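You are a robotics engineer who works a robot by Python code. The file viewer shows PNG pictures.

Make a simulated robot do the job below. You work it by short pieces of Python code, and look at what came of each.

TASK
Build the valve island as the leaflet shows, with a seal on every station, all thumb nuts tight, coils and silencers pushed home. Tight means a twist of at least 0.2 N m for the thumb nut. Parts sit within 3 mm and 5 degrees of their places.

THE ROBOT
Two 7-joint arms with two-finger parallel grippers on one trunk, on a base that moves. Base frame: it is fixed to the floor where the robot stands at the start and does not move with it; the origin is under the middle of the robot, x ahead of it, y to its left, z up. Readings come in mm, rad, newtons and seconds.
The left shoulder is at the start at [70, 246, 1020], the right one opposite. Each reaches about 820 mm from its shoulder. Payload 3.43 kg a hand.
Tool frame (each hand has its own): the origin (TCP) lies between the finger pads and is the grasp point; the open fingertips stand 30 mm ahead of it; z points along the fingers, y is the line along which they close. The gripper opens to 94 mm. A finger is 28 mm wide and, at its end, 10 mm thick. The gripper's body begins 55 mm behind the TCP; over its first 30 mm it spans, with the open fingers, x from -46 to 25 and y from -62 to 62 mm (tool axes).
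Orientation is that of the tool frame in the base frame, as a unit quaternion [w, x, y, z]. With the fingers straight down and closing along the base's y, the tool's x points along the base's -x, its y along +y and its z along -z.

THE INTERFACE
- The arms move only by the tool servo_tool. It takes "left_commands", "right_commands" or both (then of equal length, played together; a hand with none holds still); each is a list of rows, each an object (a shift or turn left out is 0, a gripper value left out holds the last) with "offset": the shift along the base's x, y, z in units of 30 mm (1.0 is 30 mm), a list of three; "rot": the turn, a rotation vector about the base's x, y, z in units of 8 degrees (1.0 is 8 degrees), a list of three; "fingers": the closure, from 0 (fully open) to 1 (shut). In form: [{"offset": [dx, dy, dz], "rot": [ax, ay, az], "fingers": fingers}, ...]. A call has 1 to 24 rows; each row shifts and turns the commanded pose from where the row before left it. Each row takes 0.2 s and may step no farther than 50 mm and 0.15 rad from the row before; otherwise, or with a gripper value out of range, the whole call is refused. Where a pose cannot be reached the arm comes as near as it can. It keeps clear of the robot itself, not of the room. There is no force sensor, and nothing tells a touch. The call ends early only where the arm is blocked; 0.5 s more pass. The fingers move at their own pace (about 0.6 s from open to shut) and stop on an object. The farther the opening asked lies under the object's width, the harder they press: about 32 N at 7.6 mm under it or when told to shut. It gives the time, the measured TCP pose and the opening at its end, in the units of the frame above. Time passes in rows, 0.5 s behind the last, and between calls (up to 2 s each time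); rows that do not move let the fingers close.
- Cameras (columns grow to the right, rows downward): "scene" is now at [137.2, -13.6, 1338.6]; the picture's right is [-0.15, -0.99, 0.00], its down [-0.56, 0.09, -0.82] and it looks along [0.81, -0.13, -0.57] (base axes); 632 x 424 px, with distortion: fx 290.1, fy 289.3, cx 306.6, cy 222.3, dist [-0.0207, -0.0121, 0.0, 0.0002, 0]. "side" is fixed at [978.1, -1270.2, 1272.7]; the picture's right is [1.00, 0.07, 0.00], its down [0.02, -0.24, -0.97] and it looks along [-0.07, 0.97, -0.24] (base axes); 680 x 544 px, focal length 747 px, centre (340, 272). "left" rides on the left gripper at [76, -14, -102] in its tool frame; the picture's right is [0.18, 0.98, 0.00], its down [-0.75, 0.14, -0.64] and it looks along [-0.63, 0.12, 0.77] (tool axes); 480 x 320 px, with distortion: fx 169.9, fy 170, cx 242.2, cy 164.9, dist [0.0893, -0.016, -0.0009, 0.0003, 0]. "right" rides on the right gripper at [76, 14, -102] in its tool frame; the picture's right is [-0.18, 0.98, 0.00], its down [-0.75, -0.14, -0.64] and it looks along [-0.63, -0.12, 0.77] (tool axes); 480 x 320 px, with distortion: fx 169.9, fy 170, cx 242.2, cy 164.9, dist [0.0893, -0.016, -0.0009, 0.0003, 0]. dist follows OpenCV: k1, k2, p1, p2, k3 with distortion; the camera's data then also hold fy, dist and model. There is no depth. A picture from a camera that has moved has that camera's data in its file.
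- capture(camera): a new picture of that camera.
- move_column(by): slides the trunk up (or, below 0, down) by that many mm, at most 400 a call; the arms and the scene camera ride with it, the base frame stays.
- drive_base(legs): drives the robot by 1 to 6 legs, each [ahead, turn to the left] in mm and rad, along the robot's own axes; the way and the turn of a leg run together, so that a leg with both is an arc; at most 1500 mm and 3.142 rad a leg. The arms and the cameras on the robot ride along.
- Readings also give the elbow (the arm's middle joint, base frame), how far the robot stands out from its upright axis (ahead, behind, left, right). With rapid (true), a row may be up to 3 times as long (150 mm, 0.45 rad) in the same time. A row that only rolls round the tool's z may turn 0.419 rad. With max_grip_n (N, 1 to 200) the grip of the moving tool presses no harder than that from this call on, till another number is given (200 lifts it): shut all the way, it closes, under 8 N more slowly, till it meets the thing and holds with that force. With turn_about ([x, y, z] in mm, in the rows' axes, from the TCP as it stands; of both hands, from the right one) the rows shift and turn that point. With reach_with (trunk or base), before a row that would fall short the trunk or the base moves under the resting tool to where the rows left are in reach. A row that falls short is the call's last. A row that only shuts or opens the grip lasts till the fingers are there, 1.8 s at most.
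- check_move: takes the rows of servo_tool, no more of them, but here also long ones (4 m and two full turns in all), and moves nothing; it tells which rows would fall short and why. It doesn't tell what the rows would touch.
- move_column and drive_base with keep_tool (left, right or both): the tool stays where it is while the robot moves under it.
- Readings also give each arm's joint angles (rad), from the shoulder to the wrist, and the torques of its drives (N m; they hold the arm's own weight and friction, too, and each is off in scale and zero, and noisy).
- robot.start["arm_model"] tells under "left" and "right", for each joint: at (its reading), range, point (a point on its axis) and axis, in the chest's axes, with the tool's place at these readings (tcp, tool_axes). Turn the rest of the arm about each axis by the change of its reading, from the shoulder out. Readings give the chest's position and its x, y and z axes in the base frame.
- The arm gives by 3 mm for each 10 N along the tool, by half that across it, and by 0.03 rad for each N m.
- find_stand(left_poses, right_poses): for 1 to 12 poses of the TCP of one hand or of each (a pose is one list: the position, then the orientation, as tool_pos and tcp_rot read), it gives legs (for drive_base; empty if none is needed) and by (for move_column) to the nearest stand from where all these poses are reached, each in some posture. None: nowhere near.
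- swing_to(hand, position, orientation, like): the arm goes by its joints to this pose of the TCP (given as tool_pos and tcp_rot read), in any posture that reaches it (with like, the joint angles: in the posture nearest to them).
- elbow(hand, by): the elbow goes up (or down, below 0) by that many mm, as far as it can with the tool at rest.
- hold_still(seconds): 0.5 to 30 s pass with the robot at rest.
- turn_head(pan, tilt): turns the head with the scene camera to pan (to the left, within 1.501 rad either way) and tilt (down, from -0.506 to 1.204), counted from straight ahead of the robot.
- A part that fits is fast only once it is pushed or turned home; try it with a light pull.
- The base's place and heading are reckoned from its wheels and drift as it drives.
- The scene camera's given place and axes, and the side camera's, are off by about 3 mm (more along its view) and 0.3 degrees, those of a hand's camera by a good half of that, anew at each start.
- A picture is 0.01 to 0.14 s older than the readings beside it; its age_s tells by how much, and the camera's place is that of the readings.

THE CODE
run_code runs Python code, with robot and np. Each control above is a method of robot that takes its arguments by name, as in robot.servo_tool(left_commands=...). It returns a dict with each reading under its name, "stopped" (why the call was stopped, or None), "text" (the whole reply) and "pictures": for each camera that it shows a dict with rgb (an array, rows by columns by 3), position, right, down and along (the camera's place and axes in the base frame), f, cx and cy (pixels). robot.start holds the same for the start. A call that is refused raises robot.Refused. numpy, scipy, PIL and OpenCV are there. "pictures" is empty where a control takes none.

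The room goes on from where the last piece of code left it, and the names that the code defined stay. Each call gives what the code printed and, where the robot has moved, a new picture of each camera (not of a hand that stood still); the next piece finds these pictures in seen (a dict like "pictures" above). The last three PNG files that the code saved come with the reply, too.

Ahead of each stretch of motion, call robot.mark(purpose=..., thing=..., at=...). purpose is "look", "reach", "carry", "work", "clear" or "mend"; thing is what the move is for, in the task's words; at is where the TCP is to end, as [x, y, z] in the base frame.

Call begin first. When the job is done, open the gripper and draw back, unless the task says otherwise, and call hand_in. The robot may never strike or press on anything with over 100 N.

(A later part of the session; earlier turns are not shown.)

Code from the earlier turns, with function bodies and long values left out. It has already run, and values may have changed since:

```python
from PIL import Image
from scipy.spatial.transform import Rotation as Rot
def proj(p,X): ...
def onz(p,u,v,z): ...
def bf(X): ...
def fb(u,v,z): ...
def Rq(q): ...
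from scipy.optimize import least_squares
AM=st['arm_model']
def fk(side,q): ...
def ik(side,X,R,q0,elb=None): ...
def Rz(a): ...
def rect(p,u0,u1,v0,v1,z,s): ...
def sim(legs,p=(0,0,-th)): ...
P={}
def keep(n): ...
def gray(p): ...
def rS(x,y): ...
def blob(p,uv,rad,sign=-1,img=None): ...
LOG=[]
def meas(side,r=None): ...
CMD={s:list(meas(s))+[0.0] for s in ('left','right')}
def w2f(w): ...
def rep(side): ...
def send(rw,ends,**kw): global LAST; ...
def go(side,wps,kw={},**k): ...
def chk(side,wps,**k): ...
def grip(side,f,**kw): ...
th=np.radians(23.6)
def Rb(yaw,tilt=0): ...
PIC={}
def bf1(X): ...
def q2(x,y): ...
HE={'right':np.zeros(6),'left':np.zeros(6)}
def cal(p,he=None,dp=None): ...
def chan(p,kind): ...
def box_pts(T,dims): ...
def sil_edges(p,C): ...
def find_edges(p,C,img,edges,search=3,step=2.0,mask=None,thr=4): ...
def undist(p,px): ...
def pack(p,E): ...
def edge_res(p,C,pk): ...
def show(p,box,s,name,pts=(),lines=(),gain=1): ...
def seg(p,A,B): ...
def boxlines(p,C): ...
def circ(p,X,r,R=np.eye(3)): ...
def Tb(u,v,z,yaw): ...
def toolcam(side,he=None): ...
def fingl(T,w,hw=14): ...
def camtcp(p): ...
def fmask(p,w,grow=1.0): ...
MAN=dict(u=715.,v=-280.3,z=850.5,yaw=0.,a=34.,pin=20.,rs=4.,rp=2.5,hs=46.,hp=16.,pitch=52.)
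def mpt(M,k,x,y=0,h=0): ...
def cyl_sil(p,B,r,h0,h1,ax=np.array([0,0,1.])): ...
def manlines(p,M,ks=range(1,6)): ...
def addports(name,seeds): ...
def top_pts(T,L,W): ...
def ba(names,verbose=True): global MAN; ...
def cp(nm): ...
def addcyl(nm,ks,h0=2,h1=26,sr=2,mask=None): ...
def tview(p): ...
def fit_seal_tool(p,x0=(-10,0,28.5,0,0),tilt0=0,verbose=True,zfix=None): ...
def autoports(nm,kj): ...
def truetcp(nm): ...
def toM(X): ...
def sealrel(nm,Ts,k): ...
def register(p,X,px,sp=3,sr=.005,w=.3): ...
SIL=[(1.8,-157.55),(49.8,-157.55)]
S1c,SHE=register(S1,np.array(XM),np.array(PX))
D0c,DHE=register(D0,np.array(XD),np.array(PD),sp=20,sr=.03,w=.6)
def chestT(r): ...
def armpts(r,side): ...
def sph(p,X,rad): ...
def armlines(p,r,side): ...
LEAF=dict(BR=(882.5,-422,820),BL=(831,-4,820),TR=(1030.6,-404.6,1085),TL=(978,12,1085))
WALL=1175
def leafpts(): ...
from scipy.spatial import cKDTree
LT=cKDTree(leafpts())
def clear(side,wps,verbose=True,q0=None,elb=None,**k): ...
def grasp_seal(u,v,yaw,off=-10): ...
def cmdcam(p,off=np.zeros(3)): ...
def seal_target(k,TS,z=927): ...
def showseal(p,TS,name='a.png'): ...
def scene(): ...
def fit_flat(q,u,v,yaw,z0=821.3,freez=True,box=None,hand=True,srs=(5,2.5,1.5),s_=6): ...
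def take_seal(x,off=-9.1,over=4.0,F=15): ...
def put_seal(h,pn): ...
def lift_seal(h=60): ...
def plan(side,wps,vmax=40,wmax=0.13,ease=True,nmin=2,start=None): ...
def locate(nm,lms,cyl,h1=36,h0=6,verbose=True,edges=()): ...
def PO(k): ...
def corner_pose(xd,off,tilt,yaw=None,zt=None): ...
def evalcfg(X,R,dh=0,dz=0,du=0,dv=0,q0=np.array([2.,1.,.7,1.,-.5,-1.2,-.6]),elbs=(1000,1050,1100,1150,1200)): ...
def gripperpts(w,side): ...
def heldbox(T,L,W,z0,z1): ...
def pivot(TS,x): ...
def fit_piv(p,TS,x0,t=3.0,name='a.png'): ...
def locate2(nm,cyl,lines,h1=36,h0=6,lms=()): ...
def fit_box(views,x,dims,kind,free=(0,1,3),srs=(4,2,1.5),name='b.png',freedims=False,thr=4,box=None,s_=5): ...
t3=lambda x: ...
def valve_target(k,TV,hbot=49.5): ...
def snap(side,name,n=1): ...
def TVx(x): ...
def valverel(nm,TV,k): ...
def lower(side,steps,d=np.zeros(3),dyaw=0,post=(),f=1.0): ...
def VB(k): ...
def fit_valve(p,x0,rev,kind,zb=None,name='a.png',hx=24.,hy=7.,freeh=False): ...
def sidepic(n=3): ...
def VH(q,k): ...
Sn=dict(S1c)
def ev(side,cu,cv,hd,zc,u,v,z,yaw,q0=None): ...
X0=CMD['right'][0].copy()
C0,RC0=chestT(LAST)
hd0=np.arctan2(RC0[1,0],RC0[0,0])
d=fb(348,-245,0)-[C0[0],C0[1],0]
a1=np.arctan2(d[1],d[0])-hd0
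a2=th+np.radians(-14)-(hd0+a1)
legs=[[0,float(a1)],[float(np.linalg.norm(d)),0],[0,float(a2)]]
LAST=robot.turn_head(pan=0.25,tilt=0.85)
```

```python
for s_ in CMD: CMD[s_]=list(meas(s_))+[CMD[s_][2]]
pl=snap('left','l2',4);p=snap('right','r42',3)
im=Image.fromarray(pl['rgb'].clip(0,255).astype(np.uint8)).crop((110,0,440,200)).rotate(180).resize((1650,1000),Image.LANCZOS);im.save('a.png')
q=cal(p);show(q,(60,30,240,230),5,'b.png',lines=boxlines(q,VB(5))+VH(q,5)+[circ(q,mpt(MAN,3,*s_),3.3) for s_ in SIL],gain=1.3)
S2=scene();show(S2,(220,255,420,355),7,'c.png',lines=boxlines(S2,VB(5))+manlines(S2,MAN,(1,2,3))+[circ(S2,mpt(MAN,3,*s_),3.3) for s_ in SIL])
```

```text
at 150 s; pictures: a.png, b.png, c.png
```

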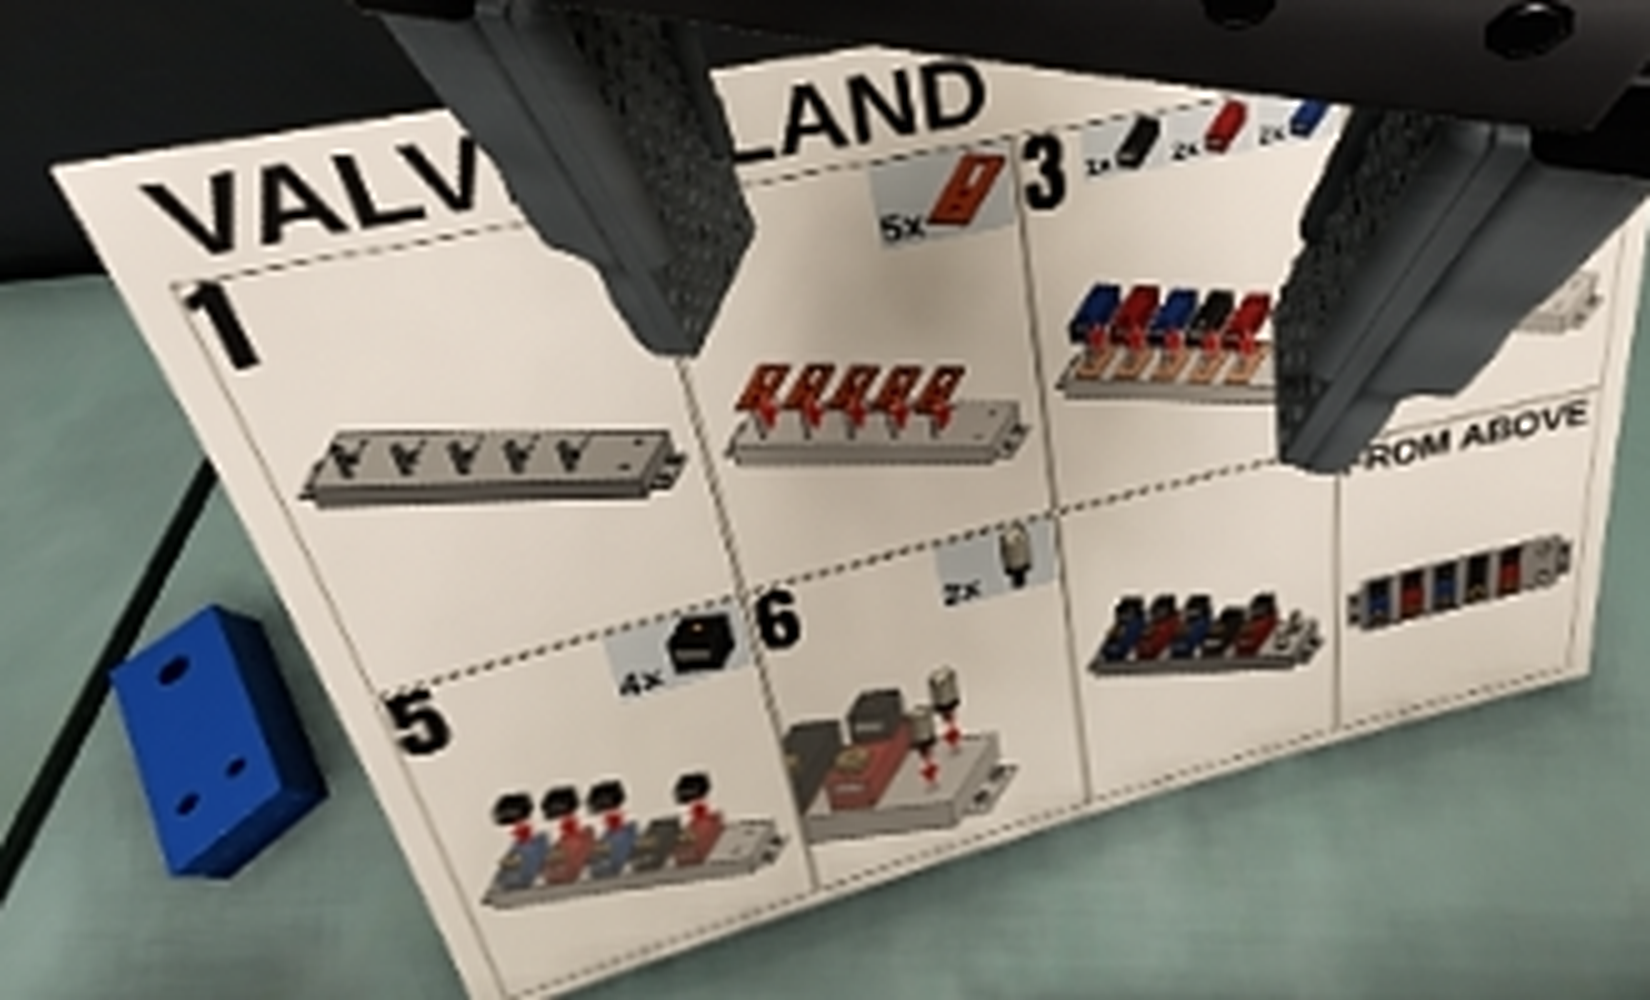

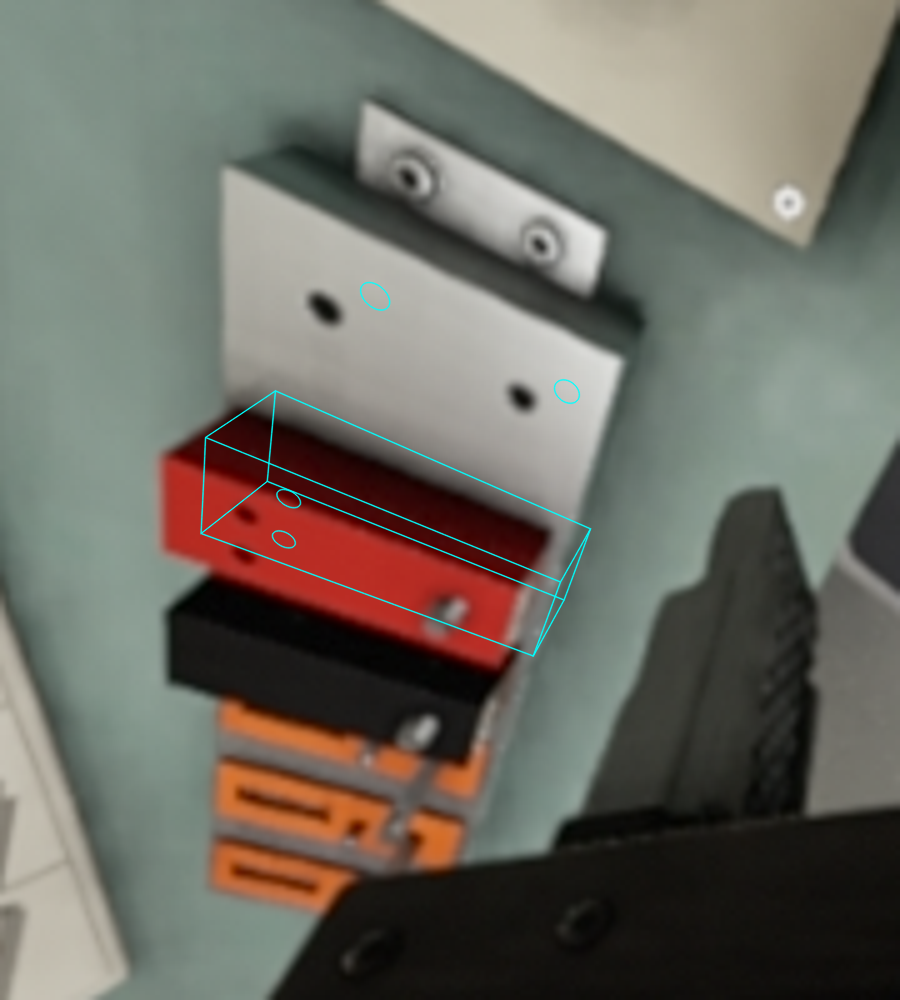

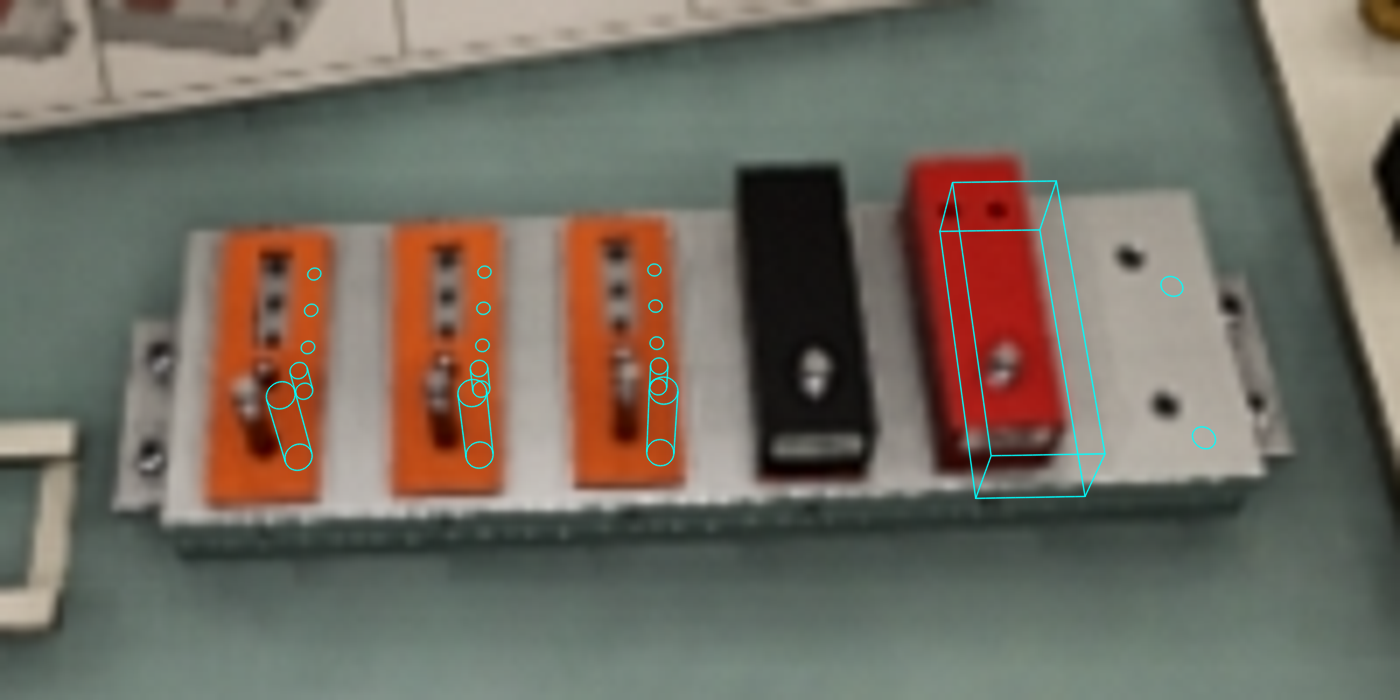

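```python
so=[((1,MAN['a']+12,0,0),(273,303)),((2,MAN['a']+12,0,0),(447,296)),((3,MAN['a']+12,0,0),(619,290)),((3,*SIL[0],0),(1164,405)),((3,*SIL[1],0),(1130,257)),((5,50,-7,33),(997,209))]
so=[(m_,blob(S2,np.array(x)/7+[219.5,254.5],2.2)[0]) for m_,x in so]
ro=[((3,*SIL[0],0),(521,397)),((3,*SIL[1],0),(324,308)),((5,50,-7,33),(246,516))]
ro=[(m_,blob(q,np.array(x)/5+[59.5,29.5],4.5 if m_[3]==0 else 3)[0]) for m_,x in ro]
def f(x):
    M=dict(MAN);M.update(u=x[0],v=x[1],yaw=x[2]);S=dict(S2);S=cal(S,np.r_[x[3:6],0,0,0]);qq=cal(p,dp=np.r_[x[6:9],0,0,0])
    return np.r_[np.concatenate([(proj(S,mpt(M,*m_))[0]-b)/.2 for m_,b in so]),np.concatenate([(proj(qq,mpt(M,*m_))[0]-b)/.25 for m_,b in ro]),x[3:6]/2,x[6:9]/.8]
s=least_squares(f,[MAN['u']+5,MAN['v']+10,1.5,0,0,0,0,0,0],loss='soft_l1');print(s.x,np.std(s.fun))
Xm=fb(s.x[0],s.x[1],0);dth=np.radians(s.x[2]-MAN['yaw']);Xm_old=fb(MAN['u'],MAN['v'],0)
def moved(X): return Xm+Rz(dth)@(np.array(X)-Xm_old)
D0c=dict(D0c);D0c['position']=moved(D0c['position'])
for k in ('right','down','along'): D0c[k]=Rz(dth)@D0c[k]
th+=dth;U=np.array([np.cos(th),np.sin(th),0]);V=np.array([-np.sin(th),np.cos(th),0])
SH=np.array([Xm@U-MAN['u'],Xm@V-MAN['v']]);print('shift',SH,np.degrees(th))
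MAN['u']+=SH[0];MAN['v']+=SH[1];RM=Tb(0,0,0,MAN['yaw'])[1]
LEAF={k:(v[0]+SH[0],v[1]+SH[1],v[2]) for k,v in LEAF.items()};WALL+=SH[0];LT=cKDTree(leafpts())
S2=cal(S2,np.r_[s.x[3:6],0,0,0]);print(MAN)
xr2=fit_box([S2],[816.7+SH[0],94+SH[1],848,254],(84,32,30),'red',free=(0,1,3),srs=(3,2,1.5),thr=2.5,name='a.png')
xb1=fit_box([S2],[920+SH[0],107+SH[1],848,219],(84,32,30),'blue',free=(0,1,3),srs=(3,2,1.5),thr=2.5,name='b.png')
show(S2,(130,180,200,250),13,'c.png',lines=boxlines(S2,box_pts(Tb(1038+SH[0],84+SH[1],848,215),(84,32,-30,0))),gain=1.4)
```

```text
[ 719.804 -272.016    1.732    0.996    0.078    1.13     0.009    0.087    0.167] 0.4851168366983904
shift [ -2.847 -12.484] 25.286337649075296
{'u': np.float64(711.487186765684), 'v': np.float64(-293.08020688775383), 'z': np.float64(848.8328909605685), 'yaw': np.float64(0.04543438131044635), 'a': np.float64(33.76892453948676), 'pin': 20.0, 'rs': np.float64(3.8969782373871005), 'rp': 2.5, 'hs': 42, 'hp': 14, 'pitch': np.float64(51.957503342447346)}
box [813.82   81.815 253.957] 0.19 36
box [920.246  96.986 218.284] 0.22 26
at 150 s; pictures: a.png, b.png, c.png
```

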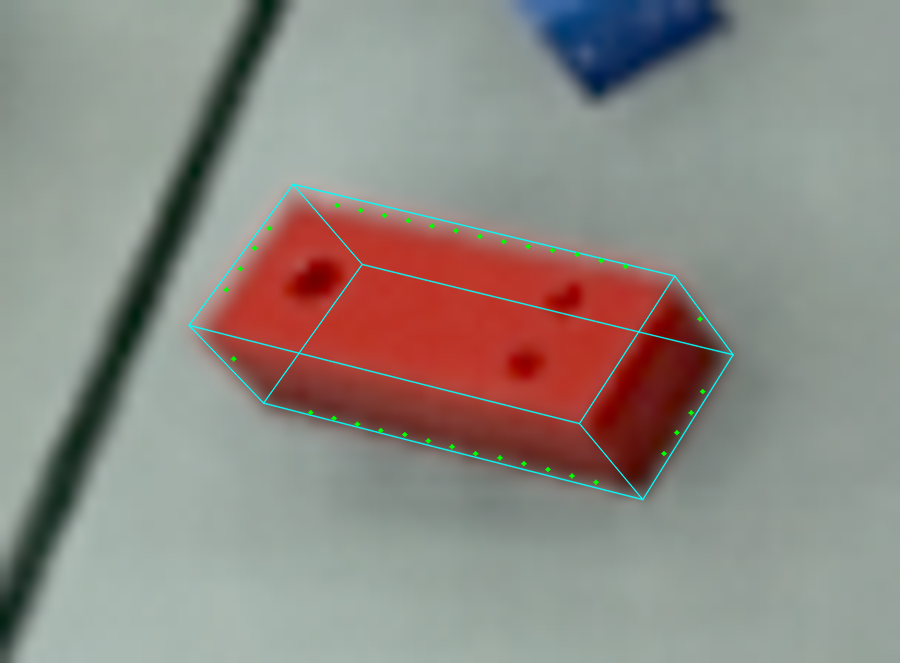

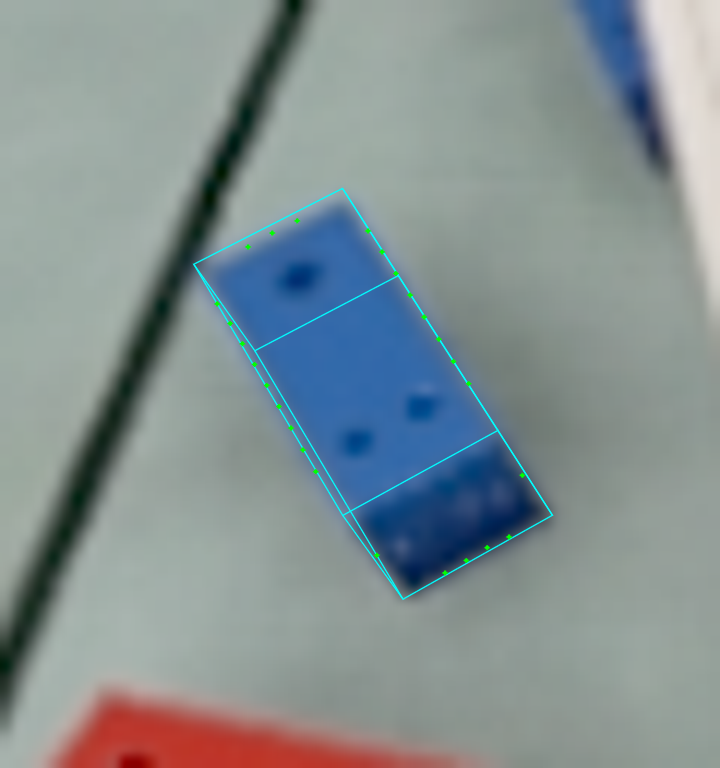

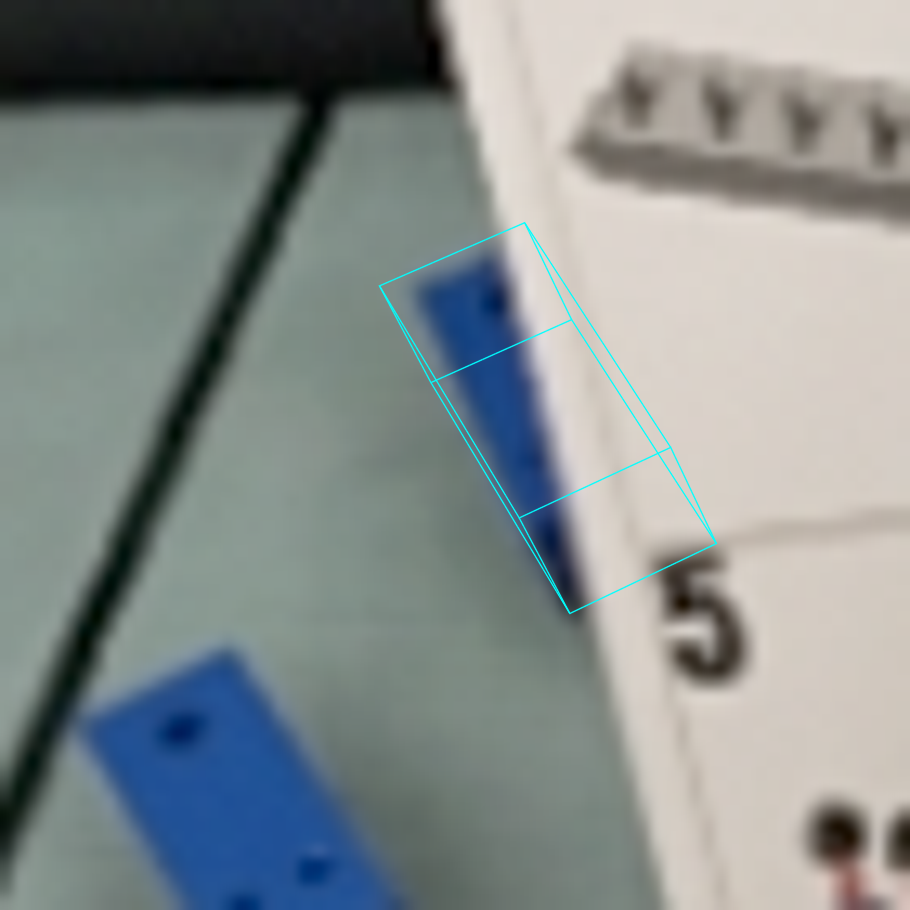

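```python
show(PIC['r1'],(90,90,400,260),5,'a.png',gain=2.2);show(PIC['l2'],(90,90,400,260),5,'b.png',gain=2.2)
```

```text
at 150 s; pictures: a.png, b.png
```

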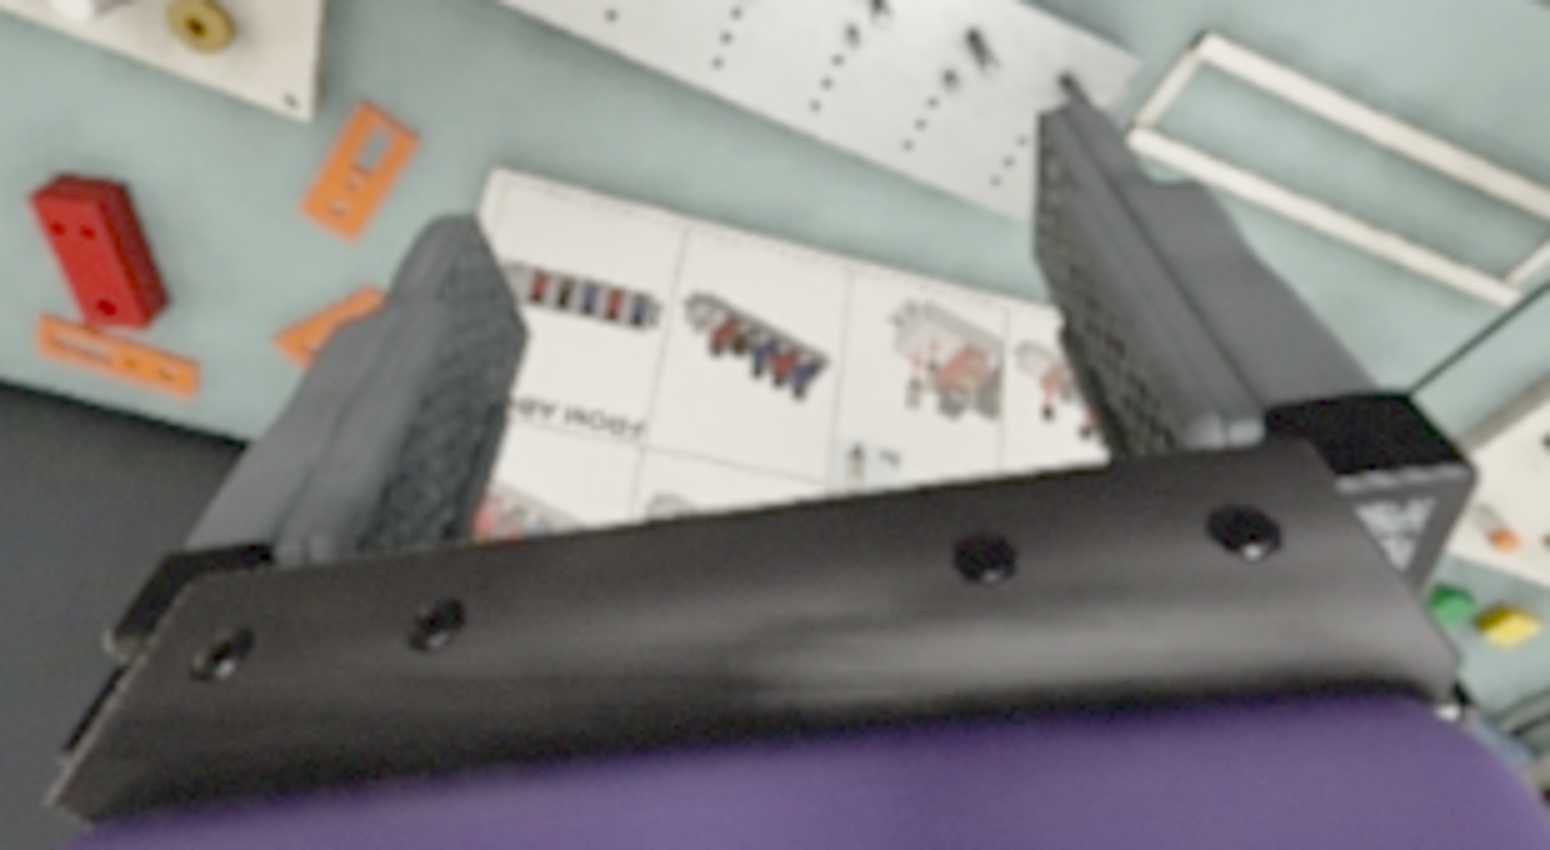

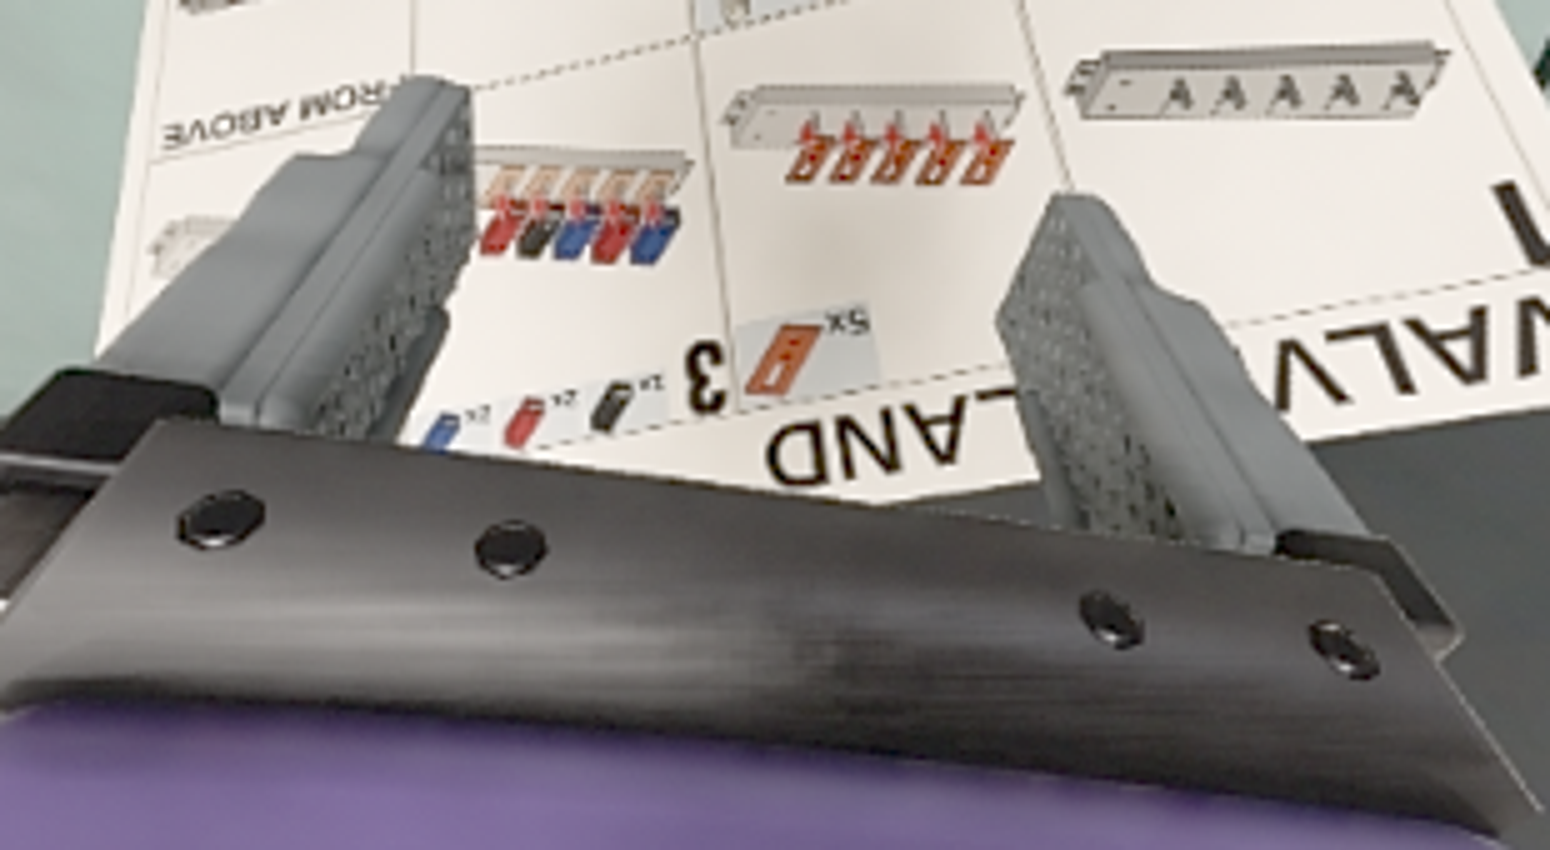

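```python
t5=lambda x:np.array(x)/5+89.5
Fr={('so',-1):(222,654),('si',-1):(436,624),('si',1):(985,558),('so',1):(1244,531),('pc',-1):(195,580),('pc',1):(1310,437),('tn',-1):(474,214),('tn',1):(1038,114),('tf',-1):(528,333),('tf',1):(1034,256)}
Fl={('so',-1):(222,518),('si',-1):(510,548),('si',1):(1112,620),('so',1):(1344,650),('pc',-1):(160,421),('pc',1):(1372,573),('tn',-1):(472,88),('tn',1):(1052,195),('tf',-1):(477,230),('tf',1):(996,318)}
keys=['so','si','pc','tn','tf']
def f(x):
    Pn=dict(zip(keys,x[12:].reshape(5,3)));res=[x[:3]/3,x[3:6]/.003,x[6:9]/.5,x[9:12]/.001,[(Pn['tn'][1]-47)*3,(Pn['tf'][1]-47)*3]]
    for F,Tm in ((Fr,cal(toolcam('right'),HE['right']+x[6:12])),(Fl,cal(toolcam('left'),x[:6]))):
        for (k,s_),px in F.items(): res.append((proj(Tm,Pn[k]*[1,s_,1])[0]-t5(px))/(.3 if k[0]=='s' else .6))
    return np.concatenate(res)
s=least_squares(f,np.r_[np.zeros(12),25,40,-60,25,22,-60,25,48,-54,14,47,30,-14,47,30],x_scale='jac');print(s.x[:3],np.degrees(s.x[3:6]),s.x[6:9],s.x[12:].reshape(5,3),np.std(s.fun))
HE['left']=s.x[:6].copy()
q=cal(PIC['l2']);xb=fit_box([q],xb1,(84,32,30),'blue',free=(0,1,3),srs=(4,2,1.5),name='b.png')
X0=CMD['left'][0].copy();print(bf1(X0))
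G=grasp_seal(xr2[0],xr2[1],xr2[3],-8)
wp=[(fb(850,-40,1090),Rb(-45),w2f(60)),(G+fb(0,-6,950),Rb(-98),w2f(50)),(G+[0,0,895],Rb(xr2[3]),None,28),(G+[0,0,857.5],None,None,16)]
clear('left',wp,vmax=42);chk('left',wp,vmax=42)
```

```text
[0.39  0.365 4.195] [-0.132  0.13  -0.068] [-0.515  0.065 -0.053] [[ 25.688  38.788 -62.19 ]
 [ 25.585  21.352 -62.141]
 [ 24.203  47.245 -53.032]
 [ 15.083  47.048  29.691]
 [-10.212  47.02   29.165]] 0.6156022915814885
box [917.152  98.337 218.867] 0.23 57
[ 902.3 -190.7 1133. ]
n 17 grip/wrist/forearm-leaflet, wall: [ 51. 104. 112. 218.] at [16 16 16  0] ik err 0.0 q [ 2.91  2.47  0.52  2.09 -1.05 -2.85 -0.3 ] elb [516. 149. 909.]
17 every row is in reach
at 150 s; pictures: scene, side, b.png
```

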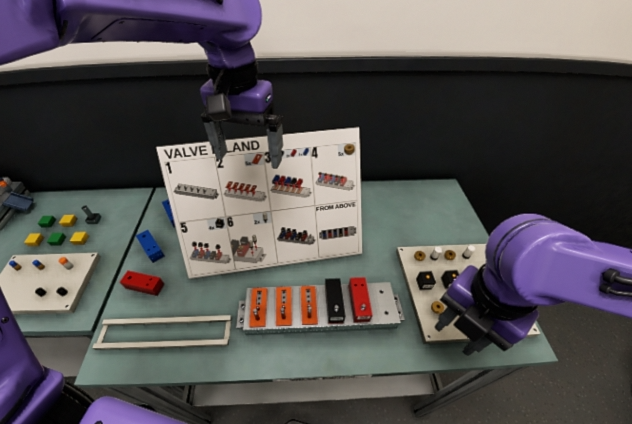

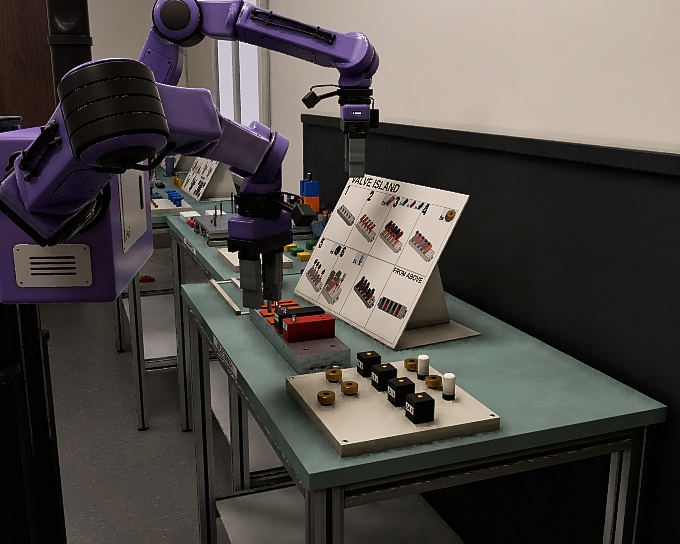

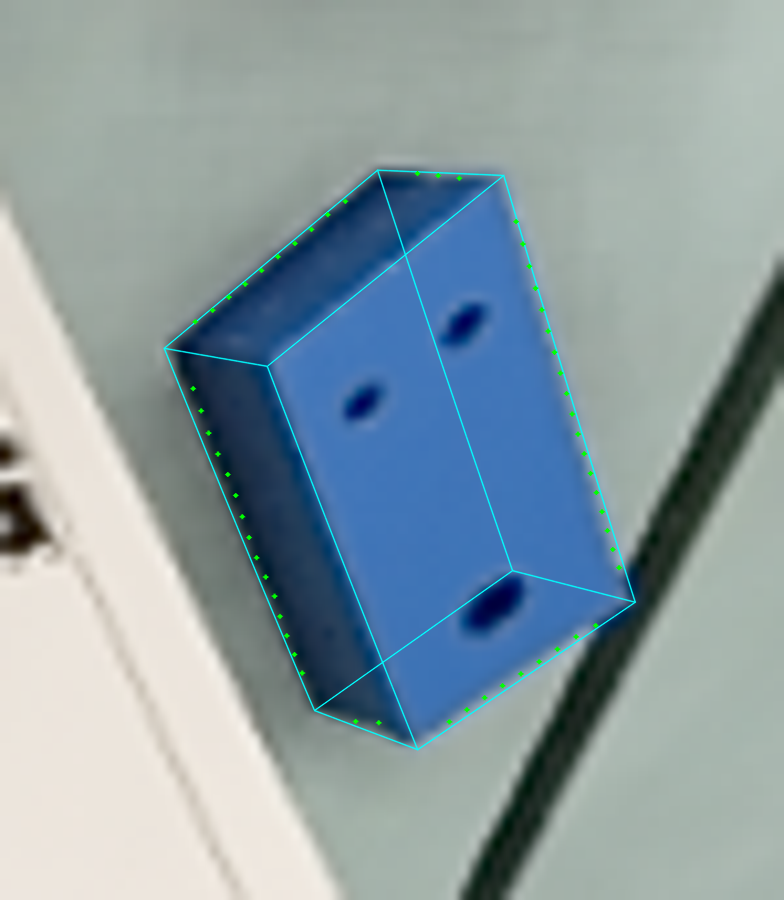

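```python
import inspect
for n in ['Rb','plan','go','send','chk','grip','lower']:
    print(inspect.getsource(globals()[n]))
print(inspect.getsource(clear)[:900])
print(np.array(AM['left']['range']).round(2).tolist())
print({k:v for k,v in LAST.items() if k not in('text','pictures')})
```

```text
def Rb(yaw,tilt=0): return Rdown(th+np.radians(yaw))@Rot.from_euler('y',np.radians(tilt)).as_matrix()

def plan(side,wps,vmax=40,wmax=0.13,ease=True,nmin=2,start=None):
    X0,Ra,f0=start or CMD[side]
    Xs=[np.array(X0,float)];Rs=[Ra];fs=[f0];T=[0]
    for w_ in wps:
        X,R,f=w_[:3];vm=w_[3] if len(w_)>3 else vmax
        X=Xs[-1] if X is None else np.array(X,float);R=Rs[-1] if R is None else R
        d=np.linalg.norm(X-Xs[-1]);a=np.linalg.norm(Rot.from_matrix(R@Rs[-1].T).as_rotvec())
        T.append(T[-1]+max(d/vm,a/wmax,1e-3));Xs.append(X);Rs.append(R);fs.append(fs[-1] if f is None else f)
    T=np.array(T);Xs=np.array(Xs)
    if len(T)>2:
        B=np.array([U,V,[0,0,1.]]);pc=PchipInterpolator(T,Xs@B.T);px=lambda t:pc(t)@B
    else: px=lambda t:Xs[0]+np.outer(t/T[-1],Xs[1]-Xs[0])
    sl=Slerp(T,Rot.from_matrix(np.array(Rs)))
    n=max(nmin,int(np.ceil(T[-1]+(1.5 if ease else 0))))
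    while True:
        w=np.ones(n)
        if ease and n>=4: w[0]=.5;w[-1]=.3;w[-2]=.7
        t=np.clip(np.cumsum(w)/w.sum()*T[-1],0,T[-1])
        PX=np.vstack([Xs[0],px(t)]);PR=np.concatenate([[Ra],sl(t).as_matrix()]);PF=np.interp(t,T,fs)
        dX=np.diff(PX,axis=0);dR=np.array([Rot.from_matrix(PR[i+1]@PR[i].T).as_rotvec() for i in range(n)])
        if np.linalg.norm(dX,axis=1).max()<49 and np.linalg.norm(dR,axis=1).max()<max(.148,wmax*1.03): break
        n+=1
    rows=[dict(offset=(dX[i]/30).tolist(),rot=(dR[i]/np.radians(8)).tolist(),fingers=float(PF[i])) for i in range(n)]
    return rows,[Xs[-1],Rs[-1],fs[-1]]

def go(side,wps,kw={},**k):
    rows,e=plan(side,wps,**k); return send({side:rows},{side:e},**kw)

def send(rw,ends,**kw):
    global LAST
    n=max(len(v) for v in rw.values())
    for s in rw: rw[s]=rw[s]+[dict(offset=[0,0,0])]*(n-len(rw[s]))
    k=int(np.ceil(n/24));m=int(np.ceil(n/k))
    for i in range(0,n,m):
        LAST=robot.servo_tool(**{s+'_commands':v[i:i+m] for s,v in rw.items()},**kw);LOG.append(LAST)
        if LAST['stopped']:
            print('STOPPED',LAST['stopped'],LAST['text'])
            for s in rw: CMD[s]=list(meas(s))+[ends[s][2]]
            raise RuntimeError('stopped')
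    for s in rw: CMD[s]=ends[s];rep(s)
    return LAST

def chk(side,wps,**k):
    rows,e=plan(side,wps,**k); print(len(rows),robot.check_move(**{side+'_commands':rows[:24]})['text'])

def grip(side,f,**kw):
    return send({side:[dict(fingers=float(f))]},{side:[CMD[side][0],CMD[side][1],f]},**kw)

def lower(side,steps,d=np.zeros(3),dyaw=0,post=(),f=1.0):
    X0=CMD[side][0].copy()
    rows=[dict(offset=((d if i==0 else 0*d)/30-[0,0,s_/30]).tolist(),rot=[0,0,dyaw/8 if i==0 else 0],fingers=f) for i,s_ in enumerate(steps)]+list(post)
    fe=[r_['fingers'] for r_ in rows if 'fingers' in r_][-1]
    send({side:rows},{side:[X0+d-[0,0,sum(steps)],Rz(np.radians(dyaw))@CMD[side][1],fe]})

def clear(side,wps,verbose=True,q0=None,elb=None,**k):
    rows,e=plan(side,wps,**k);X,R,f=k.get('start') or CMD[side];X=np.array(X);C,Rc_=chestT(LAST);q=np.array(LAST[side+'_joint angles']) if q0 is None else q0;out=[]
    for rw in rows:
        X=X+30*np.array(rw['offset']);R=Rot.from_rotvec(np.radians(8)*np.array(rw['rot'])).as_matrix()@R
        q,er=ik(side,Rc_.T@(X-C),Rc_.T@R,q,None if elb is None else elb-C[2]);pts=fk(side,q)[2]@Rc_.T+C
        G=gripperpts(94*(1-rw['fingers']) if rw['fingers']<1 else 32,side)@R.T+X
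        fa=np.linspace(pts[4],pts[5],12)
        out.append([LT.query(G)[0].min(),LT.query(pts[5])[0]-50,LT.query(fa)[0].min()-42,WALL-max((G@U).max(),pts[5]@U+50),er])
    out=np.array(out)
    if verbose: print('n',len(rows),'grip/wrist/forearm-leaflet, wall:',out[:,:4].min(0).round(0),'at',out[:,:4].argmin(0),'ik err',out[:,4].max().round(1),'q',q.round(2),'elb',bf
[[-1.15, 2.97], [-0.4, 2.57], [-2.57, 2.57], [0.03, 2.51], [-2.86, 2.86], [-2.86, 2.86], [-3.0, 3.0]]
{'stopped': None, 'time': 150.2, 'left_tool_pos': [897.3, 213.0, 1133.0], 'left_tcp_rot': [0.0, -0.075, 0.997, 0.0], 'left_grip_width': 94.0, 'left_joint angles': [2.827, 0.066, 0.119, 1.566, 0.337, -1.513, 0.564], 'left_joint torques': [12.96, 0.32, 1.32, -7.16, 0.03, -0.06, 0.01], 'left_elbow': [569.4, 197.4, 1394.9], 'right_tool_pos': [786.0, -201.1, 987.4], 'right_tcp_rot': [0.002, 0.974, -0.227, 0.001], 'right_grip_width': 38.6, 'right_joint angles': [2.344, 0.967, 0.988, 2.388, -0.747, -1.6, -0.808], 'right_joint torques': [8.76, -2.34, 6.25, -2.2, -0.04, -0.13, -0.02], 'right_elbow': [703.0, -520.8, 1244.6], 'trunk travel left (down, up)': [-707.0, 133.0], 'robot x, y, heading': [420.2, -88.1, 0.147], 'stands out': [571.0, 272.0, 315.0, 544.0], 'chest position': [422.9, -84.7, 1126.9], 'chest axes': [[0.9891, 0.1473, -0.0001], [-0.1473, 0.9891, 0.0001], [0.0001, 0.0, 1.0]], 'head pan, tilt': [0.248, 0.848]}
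at 150 s; pictures: none, as the robot has not moved
```

```python
G=grasp_seal(xr2[0],xr2[1],xr2[3],-8)
C,Rc_=chestT(LAST)
def fam(side,X,R,q0,els=(1400,1300,1200,1100,1000)):
    for e in els:
        q,er=ik(side,Rc_.T@(X-C),Rc_.T@R,np.array(q0),e-C[2]);pts=fk(side,q)[2]@Rc_.T+C
        print(e,q.round(2),round(er,1),bf(pts[3]))
print(xr2)
fam('left',G+[0,0,860],Rb(xr2[3]),[2.3,.6,.6,2.1,-.6,-1.2,-2])
wp=[(fb(850,-40,1090),Rb(-45),w2f(60)),(G+fb(0,-6,950),Rb(-98),w2f(50)),(G+[0,0,895],Rb(xr2[3]),None,28),(G+[0,0,857.5],None,None,16)]
rows,e=plan('left',wp,vmax=42)
X,R,f=CMD['left'];X=np.array(X);q=np.array(LAST['left_joint angles'])
for rw in rows:
    X=X+30*np.array(rw['offset']);R=Rot.from_rotvec(np.radians(8)*np.array(rw['rot'])).as_matrix()@R
    q,er=ik('left',Rc_.T@(X-C),Rc_.T@R,q);pts=fk('left',q)[2]@Rc_.T+C
    print(bf(X),q.round(2),round(er,1),bf(pts[3]))
for L in LOG[-60:]:
    print(L['time'],np.round(L['right_joint angles'],2),L['right_elbow'][2],L['right_tool_pos'][2],L['chest position'][2])
```

```text
[813.82   81.815 848.    253.957]
1400 [ 2.63  0.37 -0.57  2.1   0.12 -0.48 -2.11] 1.7 [ 663.   29. 1345.]
1300 [ 2.96  0.83 -0.52  2.1  -0.85 -0.78 -1.23] 0.2 [ 606.  156. 1303.]
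1200 [ 2.96  0.9  -0.49  2.07 -0.89 -0.86 -1.16] 7.3 [ 607.  167. 1289.]
1100 [ 2.96  0.98 -0.44  2.04 -0.94 -0.97 -1.08] 16.2 [ 608.  180. 1270.]
1000 [ 2.58  2.11  0.59  2.1  -1.21 -2.19 -0.6 ] 0.0 [ 510.  219. 1000.]
[ 894. -168. 1129.] [ 2.88  0.11  0.1   1.64  0.29 -1.48  0.48] 0.0 [ 593.  -43. 1397.]
[ 879. -125. 1119.] [ 2.96  0.29  0.11  1.77  0.09 -1.46  0.41] 0.0 [ 584.   12. 1395.]
[ 865.  -85. 1109.] [ 2.96  0.76  0.33  1.87 -0.28 -1.68  0.65] 0.0 [ 605.  124. 1334.]
[ 854.  -53. 1096.] [ 2.96  1.04  0.42  1.94 -0.41 -1.89  0.7 ] 0.0 [ 608.  176. 1276.]
[ 846.  -27. 1082.] [ 2.96  1.24  0.47  1.99 -0.47 -2.06  0.69] 0.0 [ 606.  203. 1227.]
[ 839.   -3. 1067.] [ 2.96  1.42  0.5   2.04 -0.49 -2.23  0.66] 0.0 [ 601.  220. 1178.]
[ 833.   19. 1049.] [ 2.96  1.6   0.54  2.07 -0.49 -2.42  0.62] 0.0 [ 594.  228. 1130.]
[ 827.   39. 1030.] [ 2.9   1.74  0.61  2.1  -0.48 -2.59  0.57] 0.0 [ 583.  230. 1090.]
[ 822.   56. 1010.] [ 2.86  1.86  0.65  2.12 -0.48 -2.7   0.48] 0.0 [ 570.  228. 1058.]
[818.  70. 988.] [ 2.84  1.96  0.66  2.13 -0.5  -2.79  0.36] 0.0 [ 558.  223. 1030.]
[816.  80. 965.] [ 2.84  2.06  0.65  2.14 -0.55 -2.85  0.22] 0.0 [ 548.  215. 1005.]
[816.  85. 941.] [ 2.84  2.14  0.62  2.13 -0.65 -2.85  0.05] 0.0 [539. 205. 983.]
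[816.  89. 911.] [ 2.86  2.25  0.58  2.13 -0.78 -2.85 -0.09] 0.0 [530. 190. 957.]
[816.  90. 888.] [ 2.88  2.34  0.55  2.12 -0.89 -2.85 -0.2 ] 0.0 [524. 174. 936.]
[816.  90. 870.] [ 2.9   2.42  0.53  2.1  -0.98 -2.85 -0.26] 0.0 [519. 160. 920.]
[816.  90. 861.] [ 2.91  2.46  0.52  2.1  -1.03 -2.85 -0.29] 0.0 [517. 152. 912.]
[816.  90. 857.] [ 2.91  2.47  0.52  2.09 -1.05 -2.85 -0.3 ] 0.0 [516. 149. 909.]
14.4 [ 2.19  0.36  1.06  2.2  -0.87 -1.24  0.92] 1277.9 930.7 1126.3
15.9 [ 2.04  0.3   0.95  2.18 -1.13 -1.11  0.97] 1240.5 856.7 1127.2
18.0 [ 2.03  0.29  0.93  2.17 -1.15 -1.09  0.97] 1236.6 851.2 1127.2
19.6 [ 2.03  0.29  0.93  2.17 -1.15 -1.09  0.97] 1236.6 849.1 1127.2
23.6 [ 2.43  0.28  0.71  2.08 -0.65 -0.99  2.02] 1327.3 928.1 1127.3
25.3 [ 2.4   0.26  0.69  2.08 -0.69 -0.93  2.02] 1323.0 910.6 1127.3
27.1 [ 2.33  0.22  0.66  2.06 -0.77 -0.86  2.04] 1309.5 881.8 1127.3
32.2 [ 2.13  1.27  0.71  1.94 -1.12 -1.45 -1.25] 1165.2 863.2 1129.9
34.7 [ 2.1   1.25  0.7   1.93 -1.14 -1.4  -1.25] 1165.1 848.8 1130.0
39.7 [ 2.37  0.13  0.74  1.89 -0.52 -1.    1.96] 1317.8 927.6 1127.6
44.3 [ 2.2   1.25  0.64  1.94 -1.1  -1.42 -1.07] 1170.7 861.8 1126.2
46.3 [ 2.17  1.23  0.63  1.92 -1.12 -1.37 -1.08] 1171.0 850.1 1126.8
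48.6 [ 2.25  1.29  0.71  1.96 -1.02 -1.58 -1.01] 1175.8 905.1 1131.3
53.5 [ 2.38  0.12  0.72  1.89 -0.5  -0.99  1.94] 1325.1 928.3 1128.8
56.6 [ 2.3   0.06  0.67  1.87 -0.59 -0.88  1.94] 1304.4 881.9 1128.3
61.4 [ 2.02  0.99  0.69  1.42 -0.85 -1.35 -1.26] 1181.3 861.0 1126.0
63.3 [ 1.98  1.    0.73  1.42 -0.88 -1.33 -1.25] 1174.9 849.8 1127.9
65.4 [ 2.13  1.03  0.7   1.47 -0.82 -1.48 -1.19] 1197.2 908.2 1128.0
70.2 [ 2.51  0.42  0.63  2.25 -0.74 -0.97  2.03] 1332.7 927.5 1128.2
73.2 [ 2.41  0.35  0.58  2.24 -0.89 -0.83  2.07] 1317.3 881.7 1126.2
78.0 [ 2.11  0.8   0.14  1.07 -0.28 -1.2   2.25] 1208.9 862.4 1127.6
80.3 [ 2.08  0.79  0.15  1.07 -0.28 -1.16  2.25] 1202.5 850.6 1128.9
85.5 [ 2.62  0.58  0.52  2.41 -0.84 -0.98  2.03] 1331.7 927.5 1128.6
88.2 [ 2.49  0.5   0.48  2.39 -1.03 -0.82  2.09] 1321.1 883.3 1128.7
92.6 [ 1.99  1.04  0.71  1.22 -0.38 -1.02 -0.83] 1173.8 901.2 1127.2
94.9 [ 1.76  0.7   0.79  0.97 -0.26 -0.92 -0.82] 1153.1 865.6 1127.2
97.3 [ 1.71  0.65  0.81  0.9  -0.24 -0.92 -0.84] 1140.3 853.1 1126.1
100.4 [ 1.89  0.78  0.74  1.08 -0.28 -0.96 -0.78] 1178.3 902.9 1127.5
105.7 [ 2.24 -0.1   0.95  1.8  -1.01 -1.43  2.72] 1292.4 932.2 1128.4
107.4 [ 2.21 -0.13  0.92  1.79 -1.05 -1.4   2.74] 1282.8 911.8 1128.4
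109.3 [ 2.16 -0.16  0.88  1.77 -1.11 -1.36  2.76] 1270.3 886.3 1128.4
112.5 [ 2.42  1.37  0.71  1.97 -0.88 -1.8   0.86] 1165.9 957.2 1126.3
115.5 [ 1.72  0.76  0.93  0.9  -0.71 -1.47 -0.46] 1145.1 858.4 1128.2
116.3 [ 1.7   0.77  0.99  0.9  -0.74 -1.49 -0.45] 1142.3 858.8 1128.7
120.5 [ 2.3   0.65  0.86  2.25 -0.86 -1.28  2.26] 1275.5 938.6 1127.8
121.9 [ 2.27  0.65  0.86  2.25 -0.9  -1.27  2.27] 1269.8 926.7 1125.2
124.4 [ 2.2   0.61  0.81  2.24 -1.03 -1.17  2.28] 1257.9 891.2 1125.2
128.3 [ 2.3   1.34  0.5   1.59 -1.   -1.44  0.89] 1161.9 859.0 1125.4
129.3 [ 2.3   1.34  0.5   1.6  -1.   -1.44  0.89] 1161.9 858.7 1125.4
134.4 [ 2.22  0.95  0.94  2.4  -0.94 -1.49 -0.8 ] 1225.4 942.3 1128.7
135.9 [ 2.18  0.94  0.92  2.4  -1.   -1.46 -0.8 ] 1222.7 926.7 1128.3
138.4 [ 2.11  0.92  0.87  2.39 -1.14 -1.38 -0.8 ] 1211.4 893.5 1128.7
139.9 [ 2.37  0.96  0.97  2.39 -0.74 -1.58 -0.82] 1248.8 987.3 1125.9
at 150 s; pictures: none, as the robot has not moved
```

```python
lo,hi=np.array(AM['left']['range']).T
def ikc(side,X,R,q0,w=.25,qm=None):
    lo,hi=np.array(AM[side]['range']).T;mid=(lo+hi)/2 if qm is None else qm
    Xl,Rl=Rc_.T@(X-C),Rc_.T@R
    def f(q):
        p,Rr,pts,_=fk(side,q)
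        return np.r_[(p-Xl),200*Rot.from_matrix(Rr@Rl.T).as_rotvec(),w*((q-mid)/((hi-lo)/2))**2,.05*(q-q0)]
    s=least_squares(f,np.clip(q0,lo+.011,hi-.011),bounds=(lo+.01,hi-.01))
    return s.x,np.linalg.norm(s.fun[:6])
# does joint-centering explain the right arm's postures?
for L in LOG[-30::5]:
    C,Rc_=chestT(L);X,R=meas('right',L);q,er=ikc('right',X,R,np.array(L['right_joint angles']));print(np.round(L['right_joint angles'],2),q.round(2))
C,Rc_=chestT(LAST)
X,R,f=CMD['left'];X=np.array(X);q=np.array(LAST['left_joint angles'])
for rw in rows:
    X=X+30*np.array(rw['offset']);R=Rot.from_rotvec(np.radians(8)*np.array(rw['rot'])).as_matrix()@R
    q,er=ikc('left',X,R,q);pts=fk('left',q)[2]@Rc_.T+C
    print(bf(X),q.round(2),round(er,1),bf(pts[3]))
chk('left',wp,vmax=42)
```

```text
[ 2.38  0.12  0.72  1.89 -0.5  -0.99  1.94] [ 2.2   0.28  0.91  1.89 -0.72 -1.2   2.17]
[ 2.51  0.42  0.63  2.25 -0.74 -0.97  2.03] [ 2.32  0.61  0.81  2.26 -0.89 -1.21  2.23]
[ 2.49  0.5   0.48  2.39 -1.03 -0.82  2.09] [ 2.25  0.79  0.7   2.39 -1.15 -1.19  2.28]
[ 2.24 -0.1   0.95  1.8  -1.01 -1.43  2.72] [ 2.12 -0.02  1.03  1.8  -1.07 -1.59  2.79]
[ 1.7   0.77  0.99  0.9  -0.74 -1.49 -0.45] [ 1.8   0.71  0.75  0.91 -0.6  -1.4  -0.51]
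[ 2.3   1.34  0.5   1.6  -1.   -1.44  0.89] [ 1.92  1.42  0.96  1.59 -1.06 -1.56  0.95]
[ 894. -168. 1129.] [ 2.47  0.78  0.93  1.64 -0.33 -1.96  1.25] 0.0 [ 684.   92. 1291.]
[ 879. -125. 1119.] [ 2.37  1.    1.11  1.77 -0.39 -2.13  1.26] 0.0 [ 679.  138. 1247.]
[ 865.  -85. 1109.] [ 2.33  1.16  1.19  1.87 -0.4  -2.24  1.19] 0.0 [ 663.  170. 1216.]
[ 854.  -53. 1096.] [ 2.27  1.29  1.26  1.94 -0.4  -2.33  1.09] 0.0 [ 646.  192. 1188.]
[ 846.  -27. 1082.] [ 2.2   1.4   1.33  1.99 -0.42 -2.38  0.96] 0.0 [ 630.  207. 1167.]
[ 839.   -3. 1067.] [ 2.11  1.49  1.4   2.04 -0.45 -2.4   0.8 ] 0.0 [ 612.  219. 1149.]
[ 833.   19. 1049.] [ 2.01  1.58  1.48  2.07 -0.5  -2.39  0.6 ] 0.0 [ 592.  229. 1135.]
[ 827.   39. 1030.] [ 1.91  1.66  1.53  2.1  -0.58 -2.33  0.37] 0.0 [ 572.  236. 1127.]
[ 822.   56. 1010.] [ 1.83  1.73  1.56  2.12 -0.67 -2.25  0.13] 0.0 [ 553.  241. 1122.]
[818.  70. 988.] [ 1.76  1.79  1.55  2.13 -0.76 -2.16 -0.1 ] 0.0 [ 537.  244. 1120.]
[816.  80. 965.] [ 1.72  1.82  1.53  2.14 -0.85 -2.06 -0.32] 0.0 [ 527.  246. 1119.]
[816.  85. 941.] [ 1.68  1.84  1.49  2.14 -0.94 -1.96 -0.5 ] 0.0 [ 522.  247. 1119.]
[816.  89. 911.] [ 1.65  1.84  1.42  2.13 -1.04 -1.84 -0.64] 0.0 [ 520.  247. 1119.]
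[816.  90. 888.] [ 1.63  1.84  1.37  2.12 -1.12 -1.75 -0.73] 0.0 [ 522.  247. 1118.]
[816.  90. 870.] [ 1.61  1.83  1.33  2.1  -1.17 -1.69 -0.76] 0.0 [ 525.  246. 1118.]
[816.  90. 861.] [ 1.61  1.82  1.31  2.1  -1.2  -1.65 -0.77] 0.0 [ 527.  246. 1118.]
[816.  90. 857.] [ 1.61  1.82  1.3   2.09 -1.21 -1.64 -0.77] 0.0 [ 527.  246. 1118.]
17 every row is in reach
at 150 s; pictures: scene, side
```

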